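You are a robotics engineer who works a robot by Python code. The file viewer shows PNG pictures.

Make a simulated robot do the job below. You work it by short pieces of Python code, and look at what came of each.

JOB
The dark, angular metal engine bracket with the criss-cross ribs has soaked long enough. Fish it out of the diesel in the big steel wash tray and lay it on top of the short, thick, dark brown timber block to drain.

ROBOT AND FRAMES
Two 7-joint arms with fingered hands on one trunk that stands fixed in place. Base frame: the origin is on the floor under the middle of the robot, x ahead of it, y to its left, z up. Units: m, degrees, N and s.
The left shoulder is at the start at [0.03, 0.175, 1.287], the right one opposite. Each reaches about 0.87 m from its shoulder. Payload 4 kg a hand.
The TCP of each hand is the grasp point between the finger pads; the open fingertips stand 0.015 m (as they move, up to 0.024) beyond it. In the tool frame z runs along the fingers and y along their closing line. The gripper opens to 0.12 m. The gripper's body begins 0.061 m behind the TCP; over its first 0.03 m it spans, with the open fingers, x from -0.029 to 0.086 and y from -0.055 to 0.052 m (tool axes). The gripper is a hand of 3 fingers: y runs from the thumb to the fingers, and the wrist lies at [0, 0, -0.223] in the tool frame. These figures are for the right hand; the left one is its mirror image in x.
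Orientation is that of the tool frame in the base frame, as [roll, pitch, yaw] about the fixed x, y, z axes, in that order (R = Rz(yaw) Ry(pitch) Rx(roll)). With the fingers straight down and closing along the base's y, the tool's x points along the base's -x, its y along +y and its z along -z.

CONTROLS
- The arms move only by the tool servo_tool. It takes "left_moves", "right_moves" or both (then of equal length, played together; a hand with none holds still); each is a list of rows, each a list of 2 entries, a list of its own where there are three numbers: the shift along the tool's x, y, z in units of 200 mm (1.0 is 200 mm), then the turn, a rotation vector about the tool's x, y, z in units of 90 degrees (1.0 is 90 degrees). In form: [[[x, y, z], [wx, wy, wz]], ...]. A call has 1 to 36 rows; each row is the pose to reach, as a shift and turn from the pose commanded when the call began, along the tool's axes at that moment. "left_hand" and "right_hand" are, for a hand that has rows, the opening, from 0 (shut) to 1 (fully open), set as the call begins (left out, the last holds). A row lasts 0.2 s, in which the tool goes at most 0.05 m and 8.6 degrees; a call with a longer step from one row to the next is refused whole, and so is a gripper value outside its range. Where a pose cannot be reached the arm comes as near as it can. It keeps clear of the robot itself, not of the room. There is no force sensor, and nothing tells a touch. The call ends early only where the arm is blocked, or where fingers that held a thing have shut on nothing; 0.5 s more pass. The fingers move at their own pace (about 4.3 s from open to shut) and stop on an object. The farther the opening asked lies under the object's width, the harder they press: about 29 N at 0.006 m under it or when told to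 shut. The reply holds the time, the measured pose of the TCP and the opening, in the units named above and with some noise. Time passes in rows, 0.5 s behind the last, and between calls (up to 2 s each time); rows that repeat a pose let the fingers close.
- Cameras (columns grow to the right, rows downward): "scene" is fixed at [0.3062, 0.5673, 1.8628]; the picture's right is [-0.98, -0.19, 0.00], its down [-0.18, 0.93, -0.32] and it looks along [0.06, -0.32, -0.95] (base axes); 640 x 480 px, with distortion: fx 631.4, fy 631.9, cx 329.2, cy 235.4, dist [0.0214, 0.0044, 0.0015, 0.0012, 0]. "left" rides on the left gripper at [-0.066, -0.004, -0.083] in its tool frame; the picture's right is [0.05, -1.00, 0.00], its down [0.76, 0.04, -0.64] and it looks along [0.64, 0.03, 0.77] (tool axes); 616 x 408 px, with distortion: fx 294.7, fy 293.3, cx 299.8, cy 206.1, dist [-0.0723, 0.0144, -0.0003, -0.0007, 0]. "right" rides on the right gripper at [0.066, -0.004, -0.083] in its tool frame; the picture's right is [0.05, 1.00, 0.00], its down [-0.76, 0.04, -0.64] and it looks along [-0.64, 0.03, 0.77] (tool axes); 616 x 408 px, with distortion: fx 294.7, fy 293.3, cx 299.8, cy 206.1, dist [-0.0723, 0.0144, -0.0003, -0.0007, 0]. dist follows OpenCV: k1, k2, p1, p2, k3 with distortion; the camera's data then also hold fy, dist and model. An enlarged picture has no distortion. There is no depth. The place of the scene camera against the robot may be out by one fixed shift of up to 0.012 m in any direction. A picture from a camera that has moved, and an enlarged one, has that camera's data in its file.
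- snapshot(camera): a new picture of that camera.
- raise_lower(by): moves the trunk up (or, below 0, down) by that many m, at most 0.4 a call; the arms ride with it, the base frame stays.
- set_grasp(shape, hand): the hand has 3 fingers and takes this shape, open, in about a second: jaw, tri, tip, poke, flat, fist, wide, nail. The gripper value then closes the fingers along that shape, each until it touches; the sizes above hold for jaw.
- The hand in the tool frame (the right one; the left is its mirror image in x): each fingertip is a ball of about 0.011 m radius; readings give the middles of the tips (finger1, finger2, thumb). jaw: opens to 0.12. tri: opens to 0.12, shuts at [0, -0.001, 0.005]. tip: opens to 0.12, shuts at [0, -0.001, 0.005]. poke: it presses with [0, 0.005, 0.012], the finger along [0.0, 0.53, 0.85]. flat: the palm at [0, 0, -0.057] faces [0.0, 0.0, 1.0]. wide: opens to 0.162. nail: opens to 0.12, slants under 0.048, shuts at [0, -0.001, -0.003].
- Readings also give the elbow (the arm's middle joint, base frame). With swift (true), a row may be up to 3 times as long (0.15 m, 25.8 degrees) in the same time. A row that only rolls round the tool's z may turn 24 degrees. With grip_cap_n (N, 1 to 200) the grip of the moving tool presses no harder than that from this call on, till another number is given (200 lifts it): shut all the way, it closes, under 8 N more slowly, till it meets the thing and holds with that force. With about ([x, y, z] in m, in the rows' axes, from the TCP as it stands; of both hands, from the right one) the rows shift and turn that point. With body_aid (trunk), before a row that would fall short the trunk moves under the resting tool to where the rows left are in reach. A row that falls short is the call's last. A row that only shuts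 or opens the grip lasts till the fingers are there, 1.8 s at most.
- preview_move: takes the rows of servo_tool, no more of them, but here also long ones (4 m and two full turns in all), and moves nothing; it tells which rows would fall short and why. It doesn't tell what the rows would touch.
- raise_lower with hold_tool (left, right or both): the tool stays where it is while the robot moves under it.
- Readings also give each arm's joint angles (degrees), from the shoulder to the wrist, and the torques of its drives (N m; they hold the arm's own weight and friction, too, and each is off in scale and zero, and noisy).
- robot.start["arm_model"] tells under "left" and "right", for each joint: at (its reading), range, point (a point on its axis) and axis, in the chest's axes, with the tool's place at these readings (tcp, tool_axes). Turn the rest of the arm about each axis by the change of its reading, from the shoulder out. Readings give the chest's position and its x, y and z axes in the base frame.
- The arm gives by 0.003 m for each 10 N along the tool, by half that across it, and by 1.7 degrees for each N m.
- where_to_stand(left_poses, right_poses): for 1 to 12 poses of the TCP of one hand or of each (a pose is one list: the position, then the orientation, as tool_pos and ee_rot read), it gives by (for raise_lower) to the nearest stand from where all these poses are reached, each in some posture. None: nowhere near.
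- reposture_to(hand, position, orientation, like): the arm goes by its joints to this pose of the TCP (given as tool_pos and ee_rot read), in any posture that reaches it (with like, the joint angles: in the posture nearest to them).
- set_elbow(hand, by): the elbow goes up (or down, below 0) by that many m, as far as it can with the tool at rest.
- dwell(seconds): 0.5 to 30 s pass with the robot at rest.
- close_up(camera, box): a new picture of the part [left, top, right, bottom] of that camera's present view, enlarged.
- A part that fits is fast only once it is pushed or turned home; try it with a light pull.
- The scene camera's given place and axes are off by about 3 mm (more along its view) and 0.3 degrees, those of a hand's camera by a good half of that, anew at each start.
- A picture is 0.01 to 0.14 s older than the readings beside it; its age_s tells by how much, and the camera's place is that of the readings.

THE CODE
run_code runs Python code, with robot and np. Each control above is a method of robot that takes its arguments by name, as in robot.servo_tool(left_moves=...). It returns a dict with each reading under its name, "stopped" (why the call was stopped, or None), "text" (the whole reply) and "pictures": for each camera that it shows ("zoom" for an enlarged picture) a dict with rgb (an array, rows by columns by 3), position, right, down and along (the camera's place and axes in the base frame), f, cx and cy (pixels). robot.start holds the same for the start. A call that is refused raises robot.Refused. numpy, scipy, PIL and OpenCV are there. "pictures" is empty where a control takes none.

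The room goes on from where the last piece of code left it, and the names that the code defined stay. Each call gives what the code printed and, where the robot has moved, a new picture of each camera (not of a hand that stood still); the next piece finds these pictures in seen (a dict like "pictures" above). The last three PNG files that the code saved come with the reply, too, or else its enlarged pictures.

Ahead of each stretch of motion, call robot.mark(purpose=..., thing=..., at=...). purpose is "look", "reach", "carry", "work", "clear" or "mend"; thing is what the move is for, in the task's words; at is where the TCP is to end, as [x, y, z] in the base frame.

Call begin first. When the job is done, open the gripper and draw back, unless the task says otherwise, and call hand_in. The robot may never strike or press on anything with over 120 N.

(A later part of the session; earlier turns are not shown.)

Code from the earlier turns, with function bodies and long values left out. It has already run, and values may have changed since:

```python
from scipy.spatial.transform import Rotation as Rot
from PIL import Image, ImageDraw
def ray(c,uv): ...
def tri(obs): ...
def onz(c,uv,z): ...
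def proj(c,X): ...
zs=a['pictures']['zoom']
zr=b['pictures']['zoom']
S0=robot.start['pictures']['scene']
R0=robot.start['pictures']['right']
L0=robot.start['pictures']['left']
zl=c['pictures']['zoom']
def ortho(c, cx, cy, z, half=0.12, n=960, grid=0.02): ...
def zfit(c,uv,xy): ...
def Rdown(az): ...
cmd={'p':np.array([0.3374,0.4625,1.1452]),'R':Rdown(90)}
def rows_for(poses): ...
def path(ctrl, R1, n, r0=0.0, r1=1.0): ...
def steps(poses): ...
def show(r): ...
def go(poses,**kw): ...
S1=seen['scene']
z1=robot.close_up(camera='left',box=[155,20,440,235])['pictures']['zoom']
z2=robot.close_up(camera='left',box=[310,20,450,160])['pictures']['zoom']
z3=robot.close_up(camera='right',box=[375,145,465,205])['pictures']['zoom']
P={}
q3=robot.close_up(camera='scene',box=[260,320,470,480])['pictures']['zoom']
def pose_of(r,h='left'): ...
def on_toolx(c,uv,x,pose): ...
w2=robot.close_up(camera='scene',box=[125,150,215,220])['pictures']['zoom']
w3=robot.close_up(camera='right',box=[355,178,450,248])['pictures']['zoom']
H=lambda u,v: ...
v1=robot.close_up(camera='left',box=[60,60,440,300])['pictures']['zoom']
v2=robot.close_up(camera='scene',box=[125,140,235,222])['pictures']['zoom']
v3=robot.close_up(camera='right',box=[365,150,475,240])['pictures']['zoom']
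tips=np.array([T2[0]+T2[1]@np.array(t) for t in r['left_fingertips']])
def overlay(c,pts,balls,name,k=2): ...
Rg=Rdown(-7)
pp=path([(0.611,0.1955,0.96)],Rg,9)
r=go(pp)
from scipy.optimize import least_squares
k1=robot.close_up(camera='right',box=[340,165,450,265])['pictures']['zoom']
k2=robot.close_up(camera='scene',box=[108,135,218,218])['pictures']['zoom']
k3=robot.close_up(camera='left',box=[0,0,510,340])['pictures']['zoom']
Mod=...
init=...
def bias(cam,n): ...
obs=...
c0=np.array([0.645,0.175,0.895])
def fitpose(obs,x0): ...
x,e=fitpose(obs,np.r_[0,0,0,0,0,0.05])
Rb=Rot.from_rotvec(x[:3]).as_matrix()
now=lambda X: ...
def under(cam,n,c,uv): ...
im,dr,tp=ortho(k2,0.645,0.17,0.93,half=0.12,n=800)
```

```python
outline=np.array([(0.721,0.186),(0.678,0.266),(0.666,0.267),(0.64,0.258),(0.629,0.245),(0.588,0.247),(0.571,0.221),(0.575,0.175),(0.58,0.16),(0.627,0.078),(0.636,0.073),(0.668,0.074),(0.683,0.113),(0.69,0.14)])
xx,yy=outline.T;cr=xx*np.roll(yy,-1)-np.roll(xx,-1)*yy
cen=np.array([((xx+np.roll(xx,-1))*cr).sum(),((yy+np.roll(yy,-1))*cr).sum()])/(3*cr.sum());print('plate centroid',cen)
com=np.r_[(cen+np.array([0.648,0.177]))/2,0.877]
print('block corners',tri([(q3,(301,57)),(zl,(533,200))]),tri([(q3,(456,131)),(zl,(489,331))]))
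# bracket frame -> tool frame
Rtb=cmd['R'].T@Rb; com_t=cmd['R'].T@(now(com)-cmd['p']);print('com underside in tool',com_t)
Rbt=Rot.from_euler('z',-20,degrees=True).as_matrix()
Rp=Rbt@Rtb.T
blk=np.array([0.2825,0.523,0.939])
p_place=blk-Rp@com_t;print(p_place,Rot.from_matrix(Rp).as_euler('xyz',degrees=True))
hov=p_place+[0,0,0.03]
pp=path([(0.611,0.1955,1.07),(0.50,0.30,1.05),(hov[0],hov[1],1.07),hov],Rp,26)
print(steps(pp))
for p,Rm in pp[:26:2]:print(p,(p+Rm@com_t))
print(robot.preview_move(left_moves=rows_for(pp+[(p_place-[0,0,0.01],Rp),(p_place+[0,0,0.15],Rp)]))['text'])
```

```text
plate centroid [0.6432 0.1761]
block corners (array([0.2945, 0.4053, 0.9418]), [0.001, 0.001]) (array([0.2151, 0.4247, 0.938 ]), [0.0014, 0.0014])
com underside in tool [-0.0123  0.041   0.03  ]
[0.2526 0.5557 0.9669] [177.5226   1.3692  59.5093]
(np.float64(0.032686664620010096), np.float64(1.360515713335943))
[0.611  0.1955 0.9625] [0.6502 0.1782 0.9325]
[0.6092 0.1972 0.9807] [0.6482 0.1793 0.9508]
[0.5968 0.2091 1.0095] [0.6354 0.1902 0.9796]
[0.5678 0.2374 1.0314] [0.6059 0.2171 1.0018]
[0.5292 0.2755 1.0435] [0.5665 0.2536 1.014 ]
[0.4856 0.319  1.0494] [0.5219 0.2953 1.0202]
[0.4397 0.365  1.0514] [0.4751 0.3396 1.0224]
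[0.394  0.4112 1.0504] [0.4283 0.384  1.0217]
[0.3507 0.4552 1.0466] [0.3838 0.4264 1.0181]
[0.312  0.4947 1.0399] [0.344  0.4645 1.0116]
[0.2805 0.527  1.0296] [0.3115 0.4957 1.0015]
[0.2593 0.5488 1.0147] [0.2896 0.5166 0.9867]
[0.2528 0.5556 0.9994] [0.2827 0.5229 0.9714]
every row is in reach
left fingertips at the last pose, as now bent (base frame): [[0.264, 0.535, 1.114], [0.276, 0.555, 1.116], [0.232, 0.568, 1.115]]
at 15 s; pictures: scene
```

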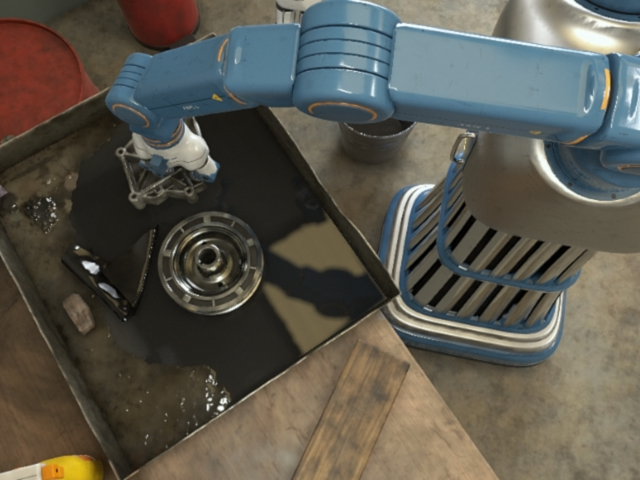

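```python
robot.mark(purpose='carry',thing='engine bracket',at=[float(v) for v in p_place])
r=go(pp)
T5=pose_of(r)
```

```text
stopped None
time_s 20.6
left_tool_pos [0.253, 0.5558, 0.9962]
left_ee_rot [177.4, 1.5, 59.6]
left_finger_gap 0.0266
left_fingertips [[-0.0122, 0.0209, 0.0052], [0.0106, 0.0179, 0.0005], [-0.0005, -0.0223, 0.0015]]
left_joint angles [63.4, 31.6, 3.3, 103.8, -18.1, 29.7, -77.1]
left_joint torques [-2.31, -17.59, 1.93, -2.23, 0.05, 0.07, -0.05]
left_elbow [0.1227, 0.4364, 1.4703]
chest position [-0.0001, 0.0003, 1.2864]
at 21 s; pictures: scene, left
```

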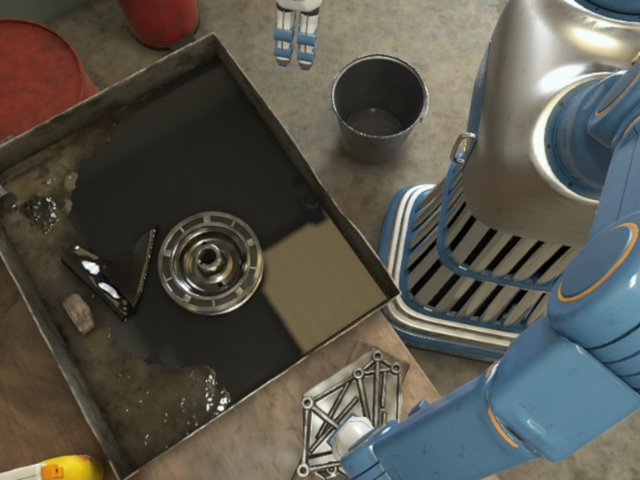

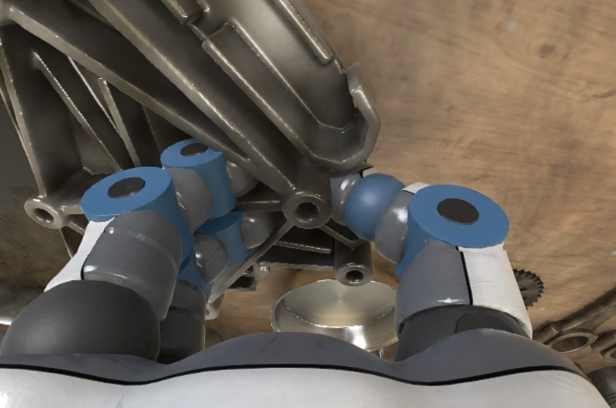

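```python
m1=robot.close_up(camera='scene',box=[265,335,455,480])['pictures']['zoom']
m2=robot.close_up(camera='left',box=[0,0,510,340])['pictures']['zoom']
m3=robot.snapshot(camera='right')['pictures']['right']
for i,w in enumerate((m1,m2,m3)):
    a_=np.clip(255*(w['rgb']/255.)**0.85,0,255).astype(np.uint8)
    Image.fromarray(a_).resize((w['rgb'].shape[1]*2,w['rgb'].shape[0]*2),Image.LANCZOS).save(f'w{i}.png')
```

```text
at 21 s; pictures: w0.png, w1.png, w2.png
```

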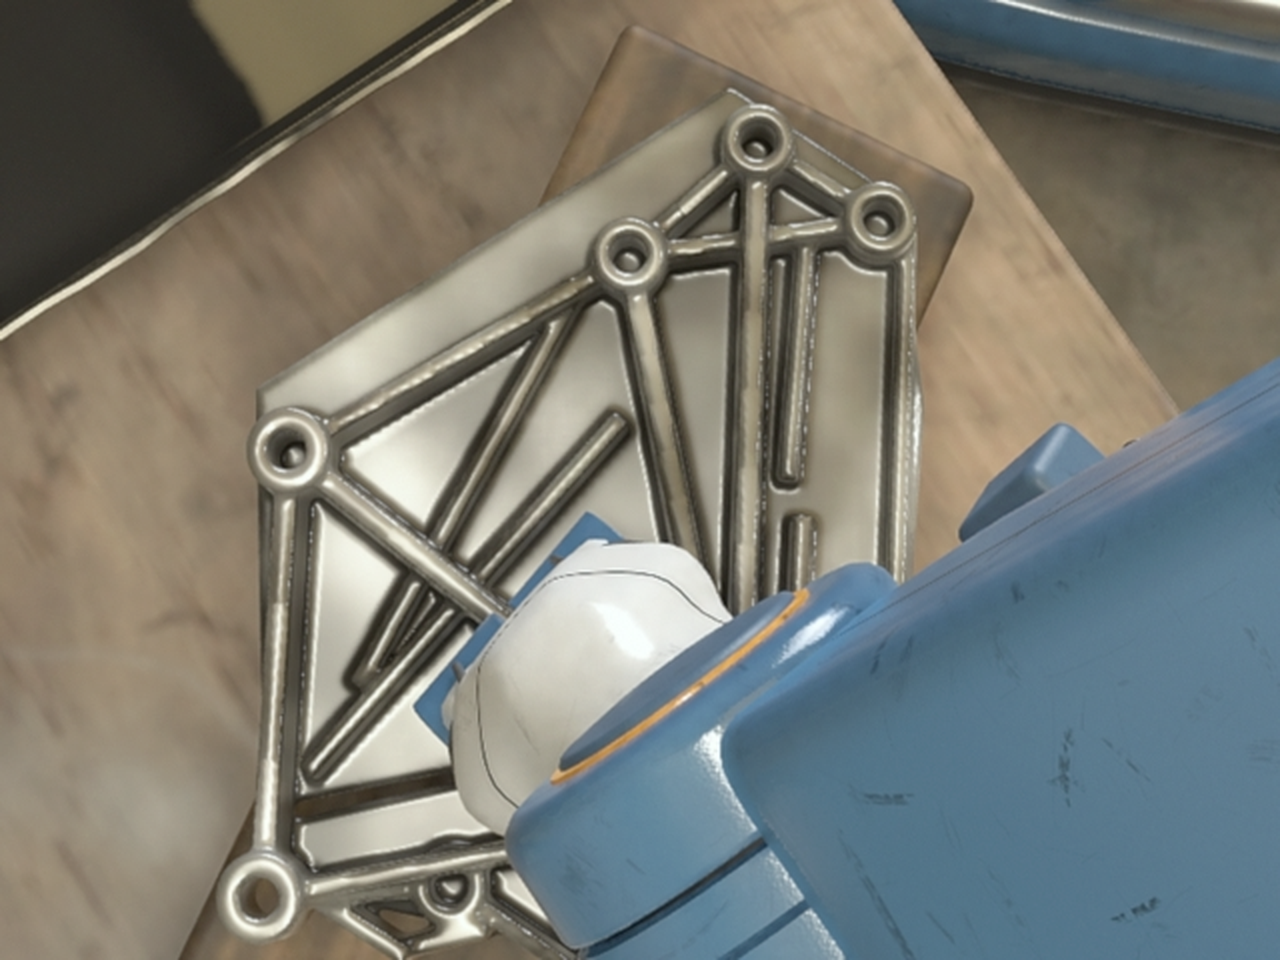

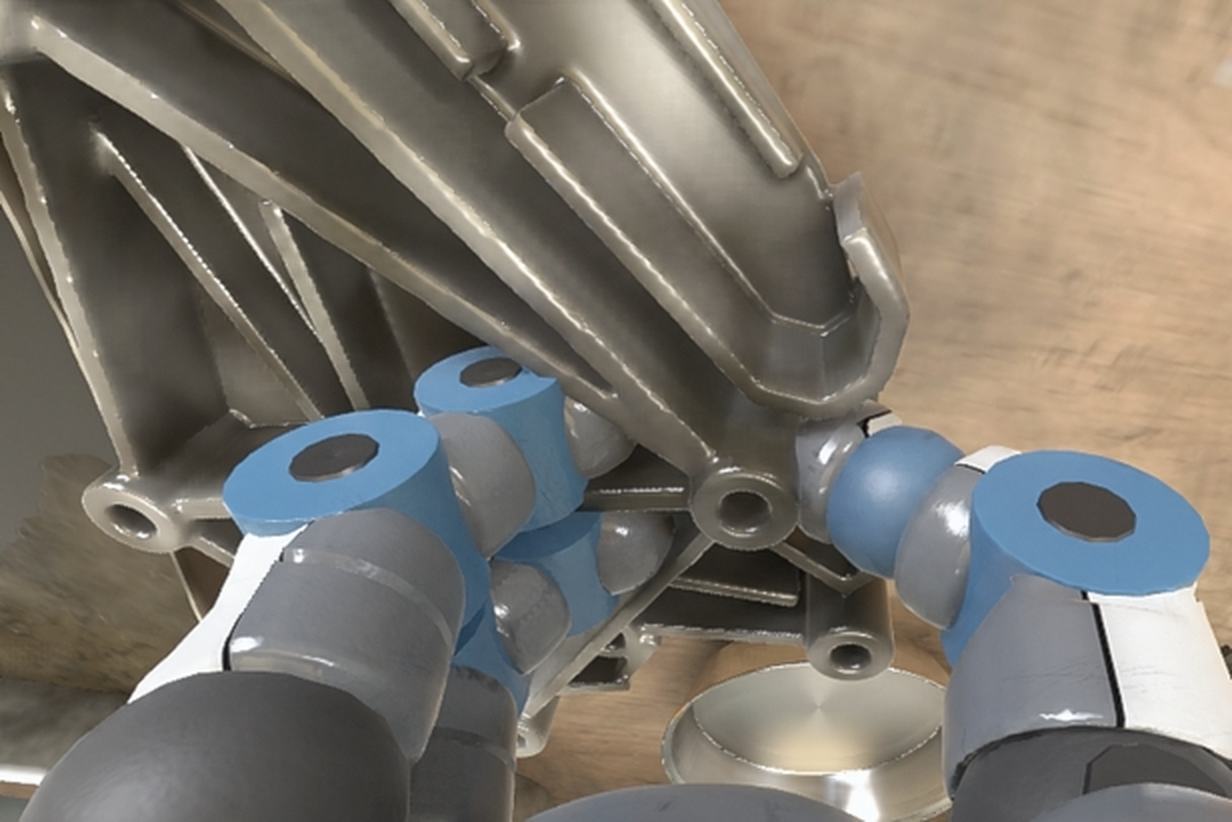

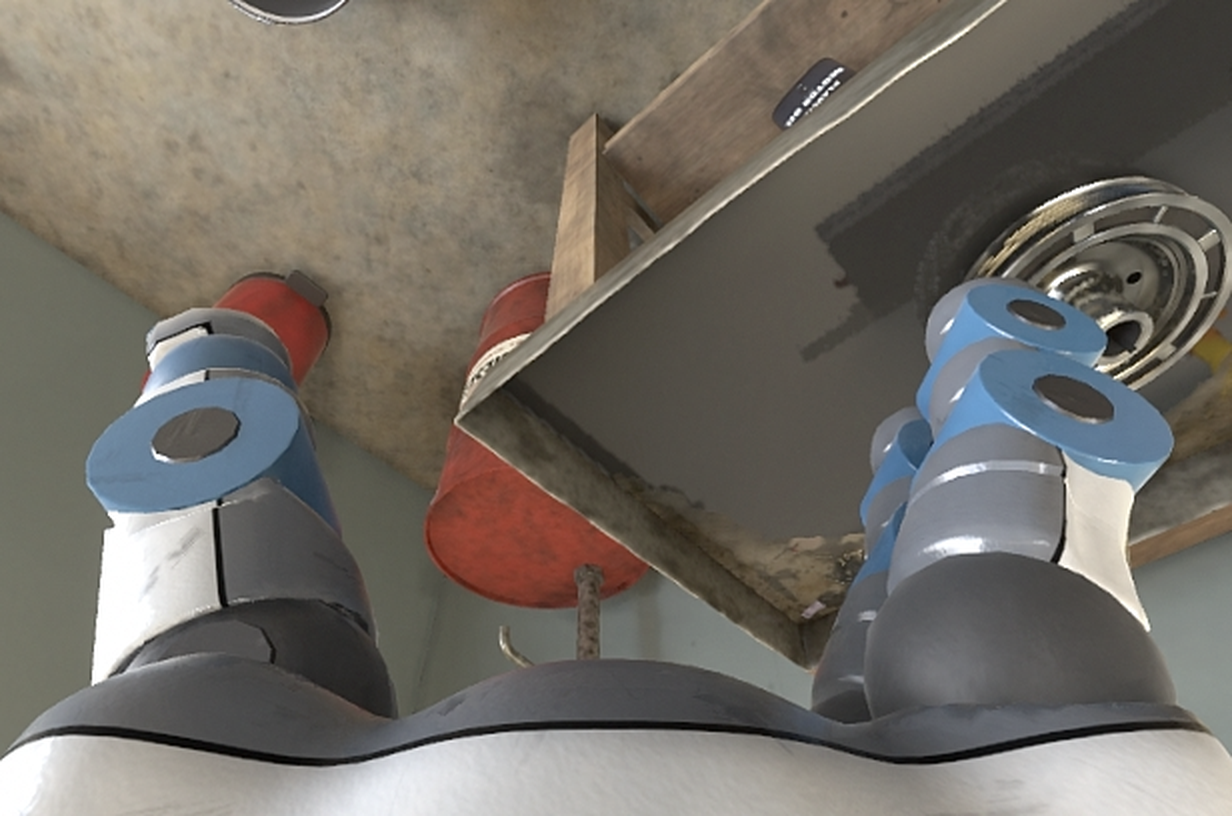

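```python
obs2=[('s','D',m1,H(287,449)),('s','F',m1,H(258,899)),('s','C',m1,H(630,254)),('s','A',m1,H(758,141)),('s','B',m1,H(881,219)),
 ('L','E',m2,H(743,510)),('L','D',m2,H(131,521)),('L','G',m2,H(850,657)),('L','hi',m2,H(514,124)),('L','rod',m2,H(788,171)),('L','ht',m2,H(853,238))]
Rpred=Rp@Rtb
x0=np.r_[Rot.from_matrix(Rpred).as_rotvec(),(blk+[0,0,0.048])-c0]
x2,e=fitpose(obs2,x0);print(e)
Rb2=Rot.from_rotvec(x2[:3]).as_matrix();now2=lambda X:Rb2@(np.array(X)-c0)+c0+x2[3:]
print('up',Rb2[:,2],np.degrees(np.arccos(Rb2[2,2])),Rot.from_matrix(Rb2).as_euler('xyz',degrees=True))
com=np.array([0.649,0.173,0.877])
print('com',now2(com))
for o in list(outline)+[(0.724,0.175),(0.675,0.073)]:print(o,now2(np.r_[o,0.877]))
nb=np.array([np.sin(np.radians(75.2)),-np.cos(np.radians(75.2))])
print('across',np.dot(now2(com)[:2]-blk[:2],nb))
```

```text
[0.0036 0.0018 0.0032 0.0029 0.0028 0.0024 0.0031 0.0014 0.0052 0.0028
 0.0012]
up [-0.0144 -0.057   0.9983] 3.373426735800166 [  3.3501   0.3962 -20.923 ]
com [0.2851 0.5219 0.9639]
[0.721 0.186] [0.357  0.5083 0.9642]
[0.678 0.266] [0.3454 0.5982 0.9692]
[0.666 0.267] [0.3345 0.6034 0.9693]
[0.64  0.258] [0.307  0.6043 0.969 ]
[0.629 0.245] [0.2921 0.5961 0.9683]
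[0.588 0.247] [0.2545 0.6126 0.9687]
[0.571 0.221] [0.2294 0.5945 0.9673]
[0.575 0.175] [0.2167 0.5502 0.9646]
[0.58 0.16] [0.216  0.5344 0.9636]
[0.627 0.078] [0.2306 0.4412 0.9585]
[0.636 0.073] [0.2373 0.4333 0.9582]
[0.668 0.074] [0.2675 0.4228 0.958 ]
[0.683 0.113] [0.2954 0.4538 0.9602]
[0.69 0.14] [0.3116 0.4765 0.9617]
(0.724, 0.175) [0.3559 0.497  0.9635]
(0.675, 0.073) [0.2737 0.4194 0.9579]
across 0.0027908997443408935
at 21 s; pictures: none, as the robot has not moved
```

```python
OB=[]
def add(cam,c,st,**k):
    for n,uv in k.items():OB.append((cam,c,st,n,uv))
add('S',zs,0,A=(317,69),B=(375,83),C=(278,126),D=(162,234),E=(377,293),F=(199,387),G=(378,382),hi=(377,196),ht=(439,246),rod=(431,244))
add('S',w2,0,D=H(140,181),E=H(1000,418),F=H(288,797),G=H(1005,776))
add('R',zr,0,A=(96,258),B=(105,201),C=(166,274),D=(297,348),E=(402,163),G=(513,139))
add('R',z3,0,hi=(73,315),ht=(219,171),rod=(162,162))
add('R',w3,0,D=H(569,750),E=H(930,114),C=H(113,502))
add('L',z1,0,D=(97,200),E=(445,239),F=(243,378),G=(454,336))
add('L',z2,0,ht=(401,184),hi=(228,63),rod=(349,135))
add('L',v1,0,E=H(849,333),G=H(942,525),D=H(102,367))
for cam,n,c,uv in obs:OB.append((cam,c,1,n,uv))
for cam,n,c,uv in obs2:OB.append((cam.upper(),c,2,n,uv))
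add('S',q3,0,k1=(301,57),k2=(456,131));add('L',zl,0,k1=(533,200),k2=(489,331))
add('S',S1,0,t1=(399,292));add('L',L0,0,t1=(428,143));add('S',S0,0,t2=(213,33));add('R',R0,0,t2=(228,209))
Pts=dict(Mod,k1=np.array([0.2945,0.4053,0.94]),k2=np.array([0.215,0.425,0.94]),t1=np.array([0.2415,0.3236,0.93]),t2=np.array([0.6407,-0.0714,0.93]))
names=list(Pts);ci=dict(S=0,L=1,R=2)
known=[('L',v1,tips[0],H(424,362)),('L',v1,tips[1],H(494,556)),('S',v2,tips[1],H(420,404)),('R',v3,tips[0],H(525,685)),('R',v3,tips[1],H(712,710))]
rays=[ray(c,uv) for cam,c,st,n,uv in OB];krays=[ray(c,uv) for cam,c,X,uv in known]
def adj(cam,c,p,d,v):
    A=np.stack([c['right'],c['down'],c['along']],1);q=v[6*ci[cam]:6*ci[cam]+6]
    return p+A@q[:3],Rot.from_rotvec(A@q[3:]).apply(d)
def res(v):
    o=[];PP=v[30:].reshape(-1,3)
    for (cam,c,st,n,uv),(p,d) in zip(OB,rays):
        X=PP[names.index(n)]
        if st:
            q=v[12+6*st:18+6*st];X=Rot.from_rotvec(q[:3]).apply(X-c0)+c0+q[3:]
        p,d=adj(cam,c,p,d,v);o+=list(((X-p)-d*np.dot(X-p,d))/(0.0012 if n[0] in 'kt' else 0.0006))
    for (cam,c,X,uv),(p,d) in zip(known,krays):
        p,d=adj(cam,c,p,d,v);o+=list(((X-p)-d*np.dot(X-p,d))/0.001)
    o+=list(v[0:3]/0.007)+list(v[3:6]/0.005)+list(v[6:9]/0.002)+list(v[9:12]/0.003)+list(v[12:15]/0.002)+list(v[15:18]/0.003)
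    o+=[(PP[names.index('k1'),2]-PP[names.index('k2'),2])/0.0005,(PP[names.index('t1'),2]-PP[names.index('t2'),2])/0.003]
    return np.array(o)
v0=np.r_[np.zeros(18),x,x2,np.concatenate([Pts[n] for n in names])]
s=least_squares(res,v0,x_scale=0.003);v=s.x
sd=np.sqrt(np.diag(np.linalg.inv(s.jac.T@s.jac)))
print('rms',np.sqrt(np.mean(s.fun**2)));print(v[:18].reshape(3,6))
PP=dict(zip(names,v[30:].reshape(-1,3)))
for n,s_ in zip(names,sd[30:].reshape(-1,3)):print(n,PP[n],s_)
for st in (1,2):
    q=v[12+6*st:18+6*st];print(Rot.from_rotvec(q[:3]).as_euler('xyz',degrees=True),q[3:],np.degrees(sd[12+6*st:15+6*st]))
e=np.linalg.norm(s.fun[:3*len(OB)].reshape(-1,3),axis=1)
print([(o[0],o[2],o[3],round(k,1)) for o,k in zip(OB,e) if k>2])
```

```text
rms 0.40542203146014716
[[ 0.0018 -0.0065  0.0034 -0.0028 -0.0005 -0.0017]
 [ 0.0011  0.0008 -0.0007  0.0012  0.0027 -0.0004]
 [ 0.0019  0.0001 -0.0022  0.0003  0.0017 -0.0018]]
D [0.7093 0.1851 0.9137] [0.0006 0.0006 0.0009]
E [0.5991 0.1958 0.9165] [0.0005 0.0006 0.0009]
G [0.5877 0.2382 0.9124] [0.0006 0.0006 0.0009]
F [0.6683 0.2584 0.9158] [0.0006 0.0006 0.001 ]
A [0.661  0.083  0.9113] [0.0008 0.0007 0.0012]
B [0.632  0.0831 0.9073] [0.0008 0.0007 0.0013]
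C [0.6716 0.1162 0.9089] [0.0007 0.0006 0.0011]
hi [0.6155 0.1422 0.907 ] [0.0006 0.0006 0.001 ]
ht [0.5788 0.1621 0.9071] [0.0006 0.0006 0.001 ]
rod [0.5864 0.1564 0.893 ] [0.0006 0.0006 0.001 ]
k1 [0.2935 0.4014 0.9388] [0.0012 0.0013 0.0036]
k2 [0.2148 0.4213 0.9388] [0.0017 0.0012 0.0036]
t1 [0.2459 0.3225 0.9384] [0.0013 0.0016 0.003 ]
t2 [ 0.6364 -0.0695  0.937 ] [0.0018 0.0017 0.0027]
[1.635  2.641  3.5885] [0.0054 0.0013 0.0517] [0.3982 0.4032 0.2214]
[ -0.4116   3.0585 -20.7321] [-0.3631  0.3458  0.0885] [0.9817 0.6567 0.2234]
[('S', 0, 't1', np.float64(2.1)), ('L', 0, 't1', np.float64(2.1))]
at 21 s; pictures: none, as the robot has not moved
```

```python
q=v[24:30];Rb2=Rot.from_rotvec(q[:3]).as_matrix();now2=lambda X:Rb2@(np.array(X)-c0)+c0+q[3:]
com=np.array([0.646,0.173,0.8808]);print('com now',now2(com))
Rtb=cmd['R'].T@Rb2; com_t=cmd['R'].T@(now2(com)-T5[0])
Rp=Rot.from_euler('xyz',[0,0.5,-20.7],degrees=True).as_matrix()@Rtb.T
blk=np.array([0.2827,0.5205,0.939])
p_place=blk-Rp@com_t-[0,0,0.001];print(p_place,Rot.from_matrix(Rp).as_euler('xyz',degrees=True))
robot.mark(purpose='carry',thing='engine bracket',at=[float(t) for t in p_place])
r=go(path([p_place],Rp,9))
T6=pose_of(r)
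n1=robot.close_up(camera='scene',box=[265,335,455,480])['pictures']['zoom']
n2=robot.close_up(camera='left',box=[0,0,510,340])['pictures']['zoom']
for i,w in enumerate((n1,n2)):
    a_=np.clip(255*(w['rgb']/255.)**0.85,0,255).astype(np.uint8)
    Image.fromarray(a_).resize((w['rgb'].shape[1]*2,w['rgb'].shape[0]*2),Image.LANCZOS).save(f'n{i}.png')
```

```text
com now [0.2813 0.5187 0.9693]
[0.2532 0.5578 0.9633] [175.0709   0.5288  59.488 ]
stopped None
time_s 22.7
left_tool_pos [0.2533, 0.5585, 0.9634]
left_ee_rot [174.8, 0.3, 59.4]
left_finger_gap 0.0269
left_fingertips [[-0.0122, 0.0209, 0.0052], [0.0106, 0.0179, 0.0005], [-0.0005, -0.0223, 0.0015]]
left_joint angles [67.2, 36.3, 5.5, 102.7, -16.8, 24.8, -80.4]
left_joint torques [-1.0, -17.19, 1.96, -1.39, 0.1, 0.01, -0.02]
left_elbow [0.1224, 0.4552, 1.4471]
chest position [-0.0002, 0.0, 1.2864]
at 23 s; pictures: scene, left, n0.png, n1.png
```

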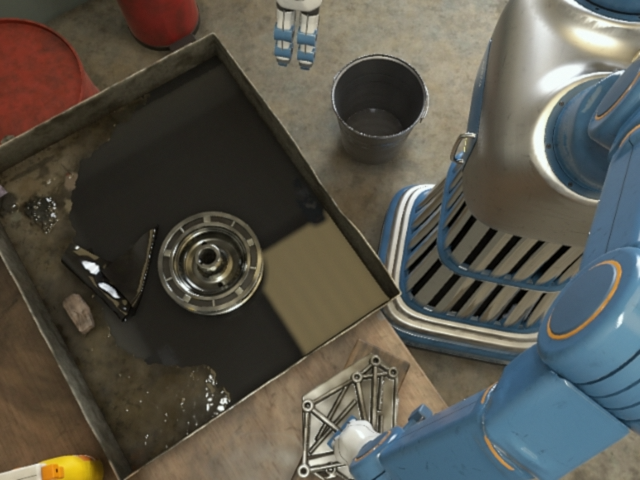

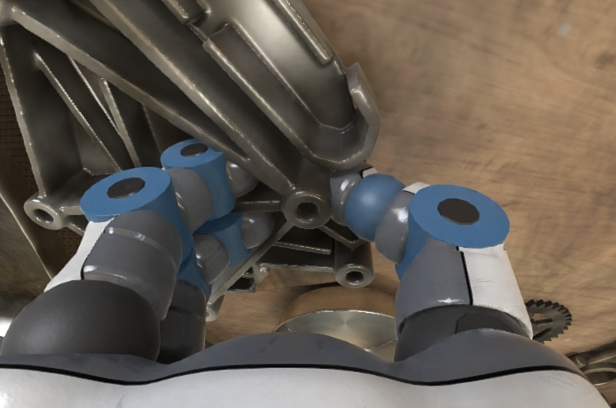

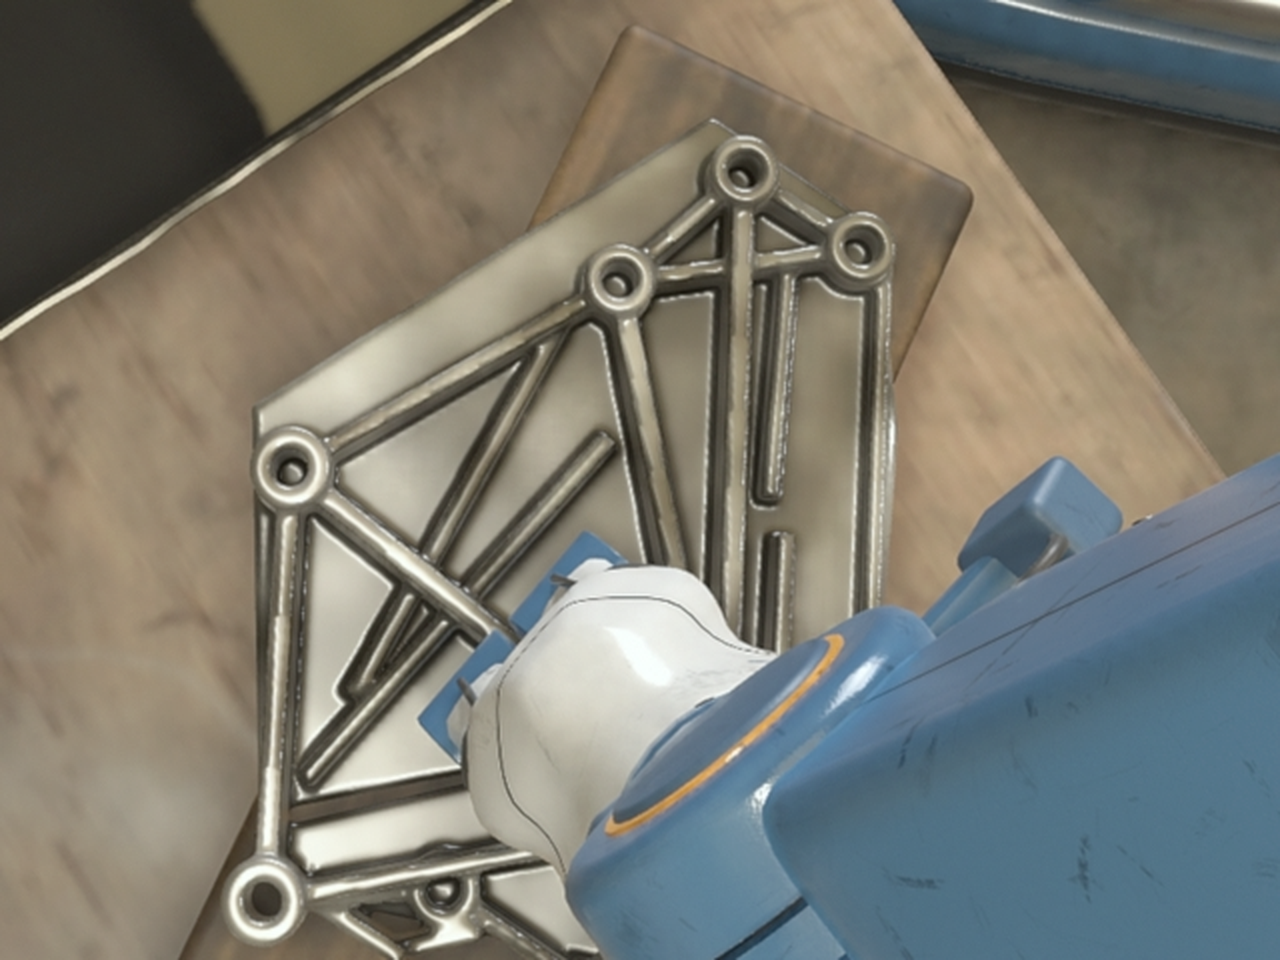

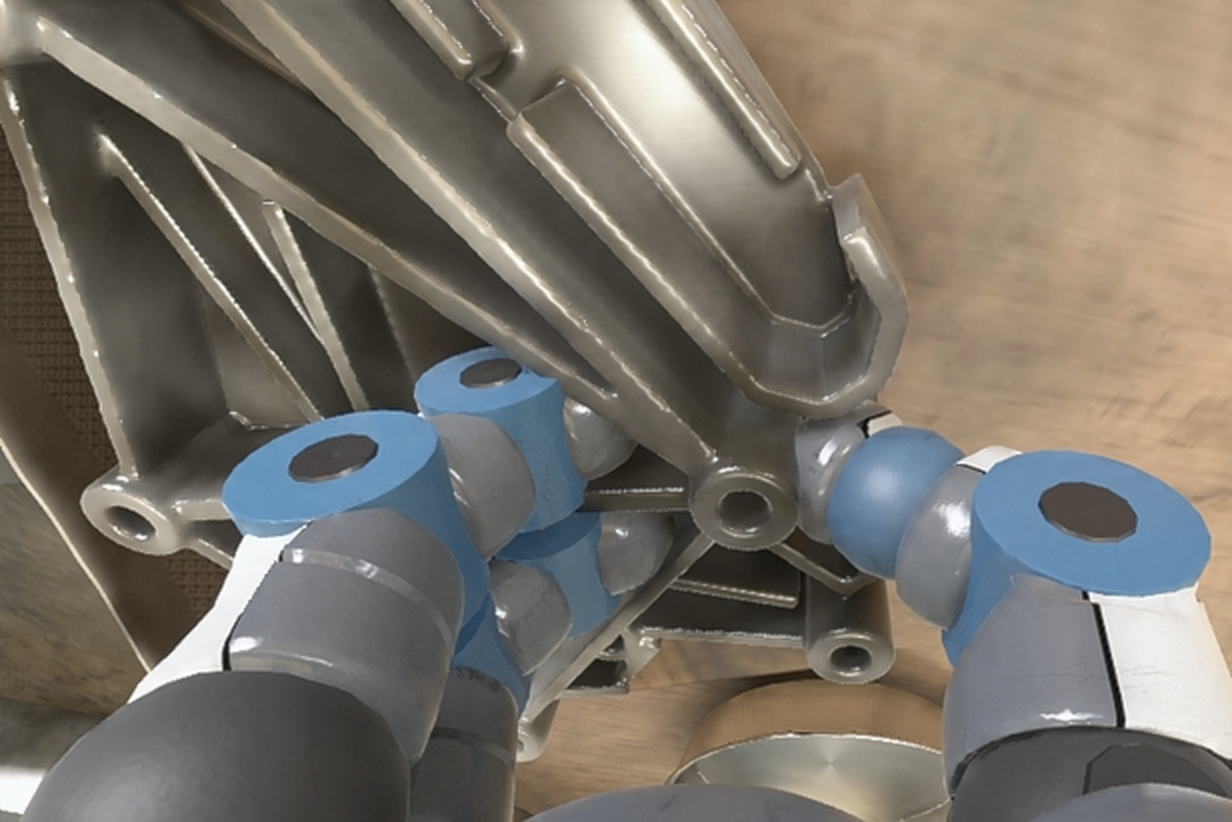

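```python
n3=robot.close_up(camera='left',box=[200,220,400,345])['pictures']['zoom']
a_=np.clip(255*(n3['rgb']/255.)**0.6,0,255).astype(np.uint8)
im=Image.fromarray(a_).resize((1232,822),Image.LANCZOS);dr=ImageDraw.Draw(im)
for z,col in ((0.930,'blue'),(0.939,'lime')):
    e1,e2=onz(zl,(68,100),z),onz(zl,(93,260),z)
    uv=proj(n3,[e1,e2,onz(zl,(200,279),z)])*2;dr.line([tuple(t) for t in uv],fill=col)
im.save('n0.png')
def jac_z(r):
    m=robot.start['arm_model']['left'];Rm=np.eye(3);t=np.zeros(3);ax=[];pt=[]
    for i in range(7):
        a=Rm@np.array(m['axis'][i]);p=Rm@np.array(m['point'][i])+t;ax.append(a);pt.append(p)
        Q=Rot.from_rotvec(a*np.radians(r['left_joint angles'][i]-m['at'][i])).as_matrix();Rm=Q@Rm;t=Q@(t-p)+p
    tcp=Rm@np.array(m['tcp'])+t
    return np.array([np.cross(a,tcp-p)[2] for a,p in zip(ax,pt)])
print(jac_z(r))
```

```text
[-0.0765 -0.434   0.0881 -0.1463  0.0085 -0.0021 -0.    ]
at 23 s; pictures: n0.png
```

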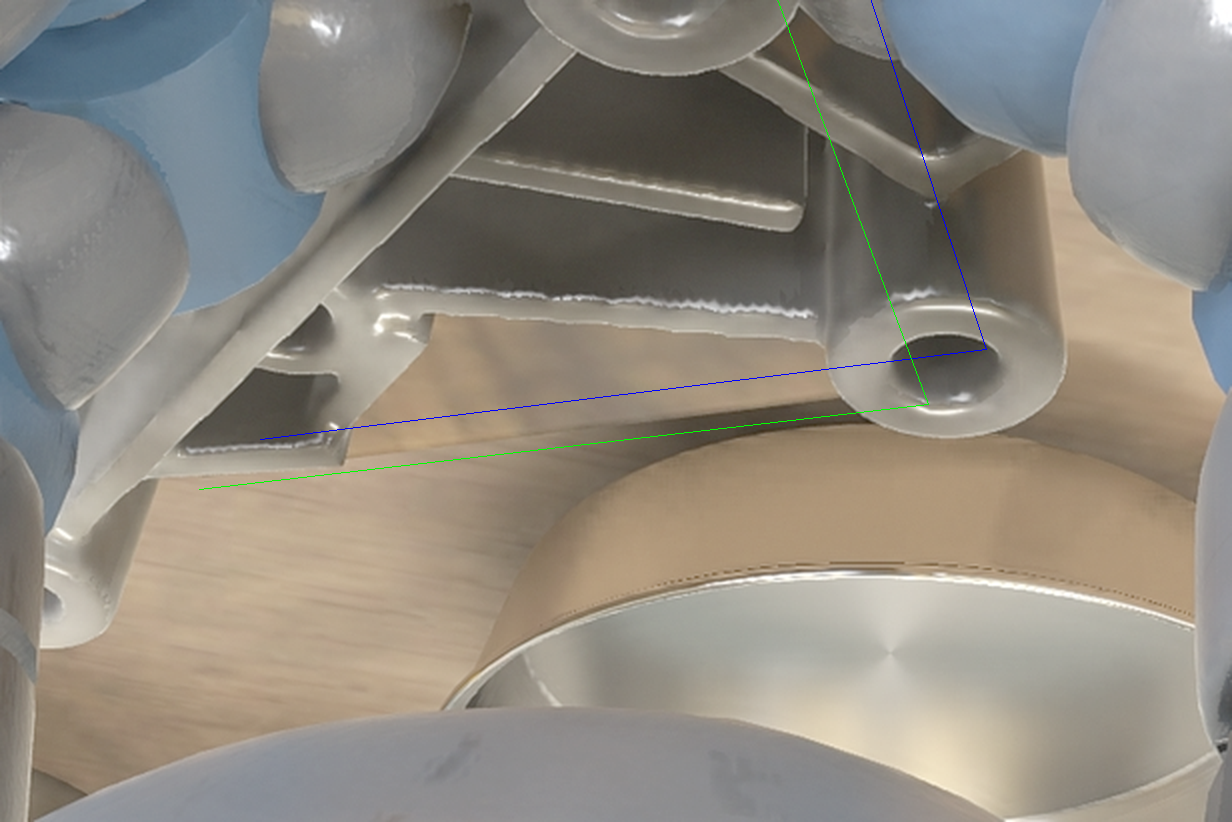

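```python
p_end=cmd['p']-[0,0,0.003]
robot.mark(purpose='carry',thing='engine bracket',at=[float(t) for t in p_end])
r=go(path([p_end],cmd['R'],2))
robot.mark(purpose='clear',thing='engine bracket',at=[float(p_end[0]),float(p_end[1]),1.10])
r=go([(cmd['p'],cmd['R'])],left_hand=0.045/0.12)
n1=robot.close_up(camera='scene',box=[265,335,455,480])['pictures']['zoom']
```

```text
stopped None
time_s 23.3
left_tool_pos [0.253, 0.5586, 0.963]
left_ee_rot [174.7, 0.4, 59.2]
left_finger_gap 0.0269
left_fingertips [[-0.0122, 0.0209, 0.0052], [0.0111, 0.0178, 0.0025], [-0.0005, -0.0223, 0.0015]]
left_joint angles [67.4, 36.3, 5.6, 102.7, -16.7, 24.7, -80.7]
left_joint torques [-0.54, -14.34, 1.36, -1.14, 0.0, 0.1, -0.04]
left_elbow [0.1189, 0.4546, 1.4487]
chest position [0.0009, 0.0003, 1.2863]
stopped None
time_s 24.8
left_tool_pos [0.2526, 0.5572, 0.9604]
left_ee_rot [175.0, 0.4, 59.4]
left_finger_gap 0.0523
left_fingertips [[-0.0162, 0.0365, 0.0041], [0.0168, 0.0401, 0.0045], [0.0002, -0.0364, 0.0026]]
left_joint angles [66.9, 36.7, 5.1, 102.5, -16.9, 24.7, -80.1]
left_joint torques [-1.93, -15.79, 1.45, -1.29, -0.12, -0.09, -0.05]
left_elbow [0.1212, 0.4584, 1.4489]
chest position [0.0007, 0.0003, 1.2862]
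at 25 s; pictures: scene, left, 059_zoom.png
```

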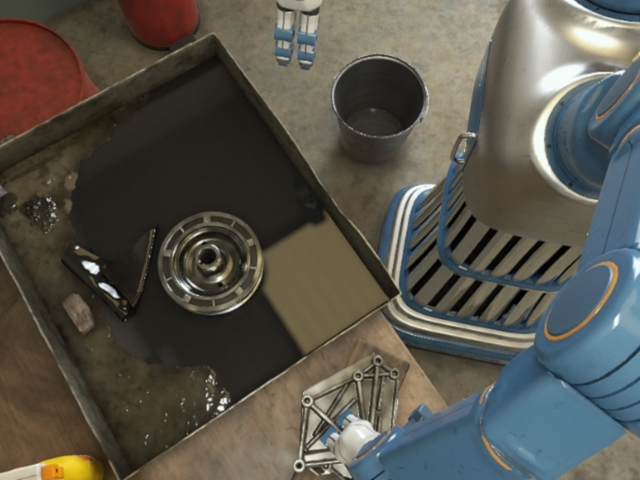

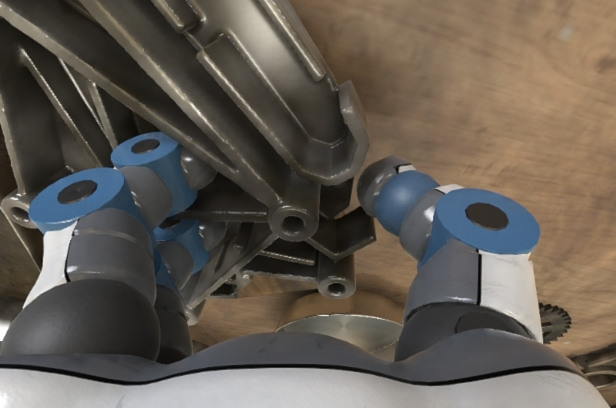

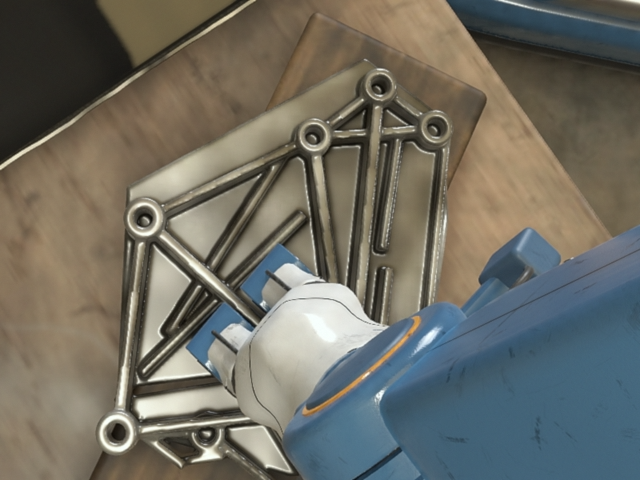

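```python
r=go(path([cmd['p']+[0,0,0.055]],cmd['R'],8))
```

```text
stopped None
time_s 26.8
left_tool_pos [0.2534, 0.5575, 1.015]
left_ee_rot [175.0, 0.4, 59.4]
left_finger_gap 0.0448
left_fingertips [[-0.015, 0.0331, 0.0053], [0.0149, 0.033, 0.0044], [-0.0008, -0.0343, 0.004]]
left_joint angles [67.2, 28.8, 6.8, 105.0, -15.4, 30.2, -80.7]
left_joint torques [-1.46, -14.92, 1.82, -1.76, -0.03, 0.09, -0.04]
left_elbow [0.1084, 0.4316, 1.4849]
chest position [0.0008, 0.0006, 1.2862]
at 27 s; pictures: scene, left
```

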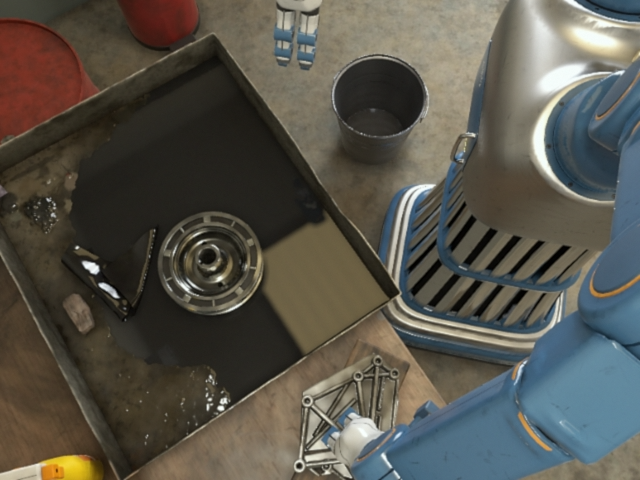

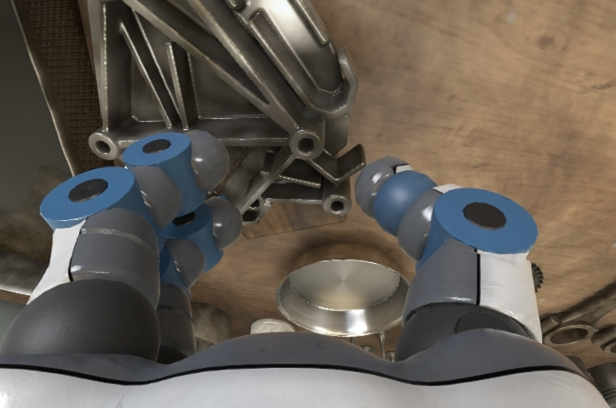

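```python
end=np.array([0.225,0.56,1.14])
robot.mark(purpose='clear',thing='engine bracket',at=[float(t) for t in end])
r=go(path([end],cmd['R'],10),left_hand=1.0)
f1=robot.close_up(camera='scene',box=[265,335,455,480])['pictures']['zoom']
f2=robot.close_up(camera='left',box=[100,0,400,200])['pictures']['zoom']
```

```text
stopped None
time_s 29.2
left_tool_pos [0.226, 0.5601, 1.1401]
left_ee_rot [175.0, 0.4, 59.4]
left_finger_gap 0.1188
left_fingertips [[-0.0149, 0.0701, 0.0053], [0.015, 0.0703, 0.005], [0.0002, -0.0714, 0.0029]]
left_joint angles [71.2, 11.7, 9.7, 106.4, -8.9, 45.2, -87.8]
left_joint torques [-0.72, -12.51, 1.4, -3.07, -0.02, 0.03, -0.04]
left_elbow [0.0697, 0.3728, 1.5526]
chest position [0.0009, 0.0005, 1.2862]
at 29 s; pictures: scene, left, 064_zoom.png, 065_zoom.png
```

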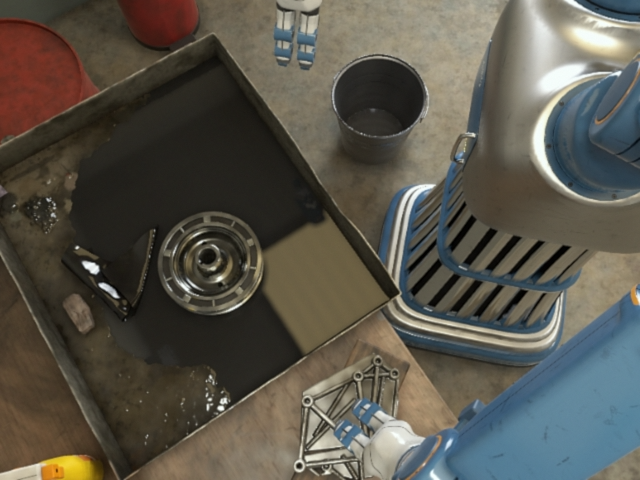

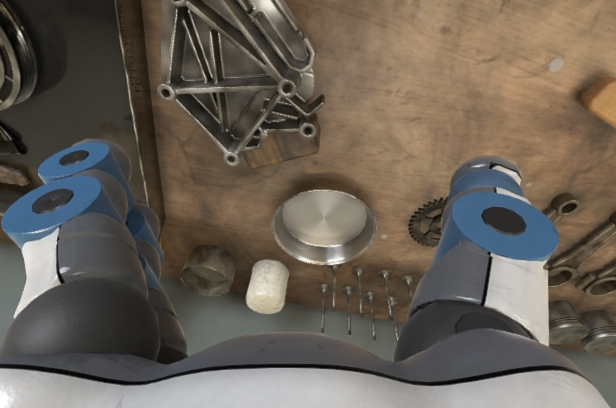

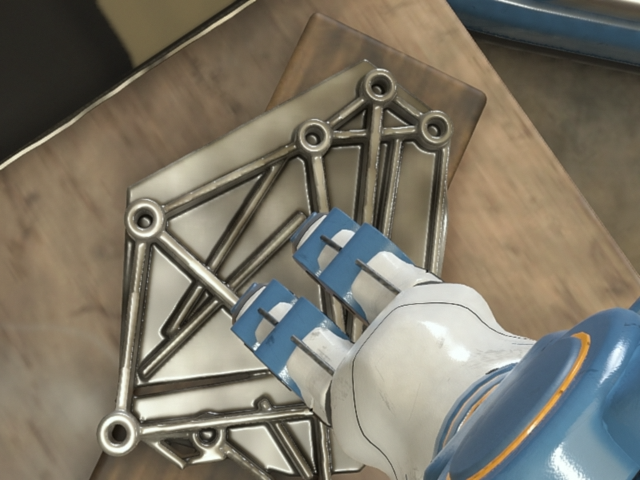

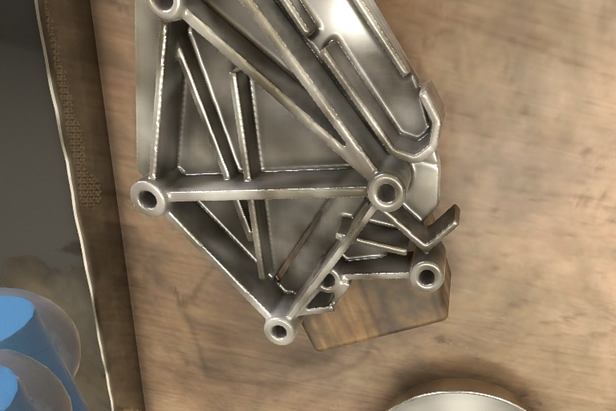

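```python
obs3=[('s','D',f1,(145,218)),('s','F',f1,(118,432)),('s','C',f1,(313,134)),('s','A',f1,(379,84)),('s','B',f1,(435,127)),('L','D',f2,(148,199)),('L','E',f2,(386,193)),('L','F',f2,(279,332)),('L','G',f2,(427,277))]
def res3(q):
    o=[]
    for cam,n,c,uv in obs3:
        p,d=adj(cam.upper(),c,*ray(c,uv),v);X=Rot.from_rotvec(q[:3]).apply(PP[n]-c0)+c0+q[3:];o+=list((X-p)-d*np.dot(X-p,d))
    return o
s3=least_squares(res3,v[24:30]);q=s3.x
cf=Rot.from_rotvec(q[:3]).apply(com-c0)+c0+q[3:]
print(Rot.from_rotvec(q[:3]).as_euler('xyz',degrees=True),cf,'across',np.dot(cf[:2]-blk[:2],nb),np.abs(s3.fun).max())
_=robot.close_up(camera='left',box=[500,50,616,150])
_=robot.close_up(camera='left',box=[165,230,300,320])
```

```text
[  0.9369   0.895  -24.2449] [0.2854 0.5186 0.9371] across 0.0030418516475184073 0.0006931073460174353
at 29 s; pictures: 067_zoom.png, 068_zoom.png
```

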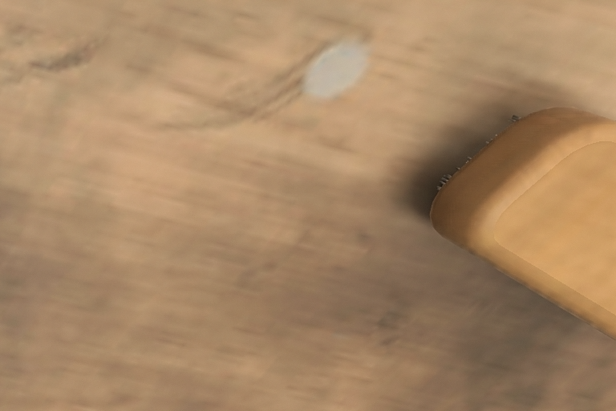

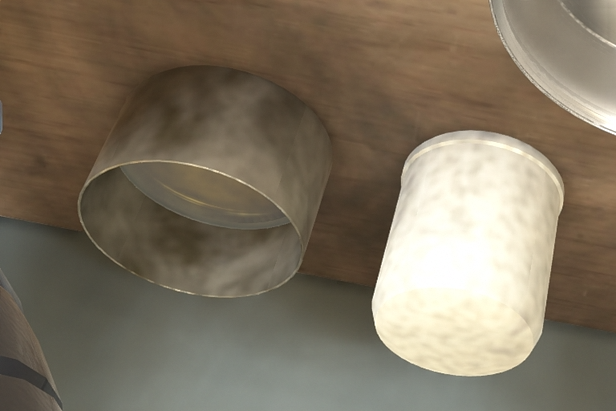

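Request:
hand_in()

```text
Handed in.
```

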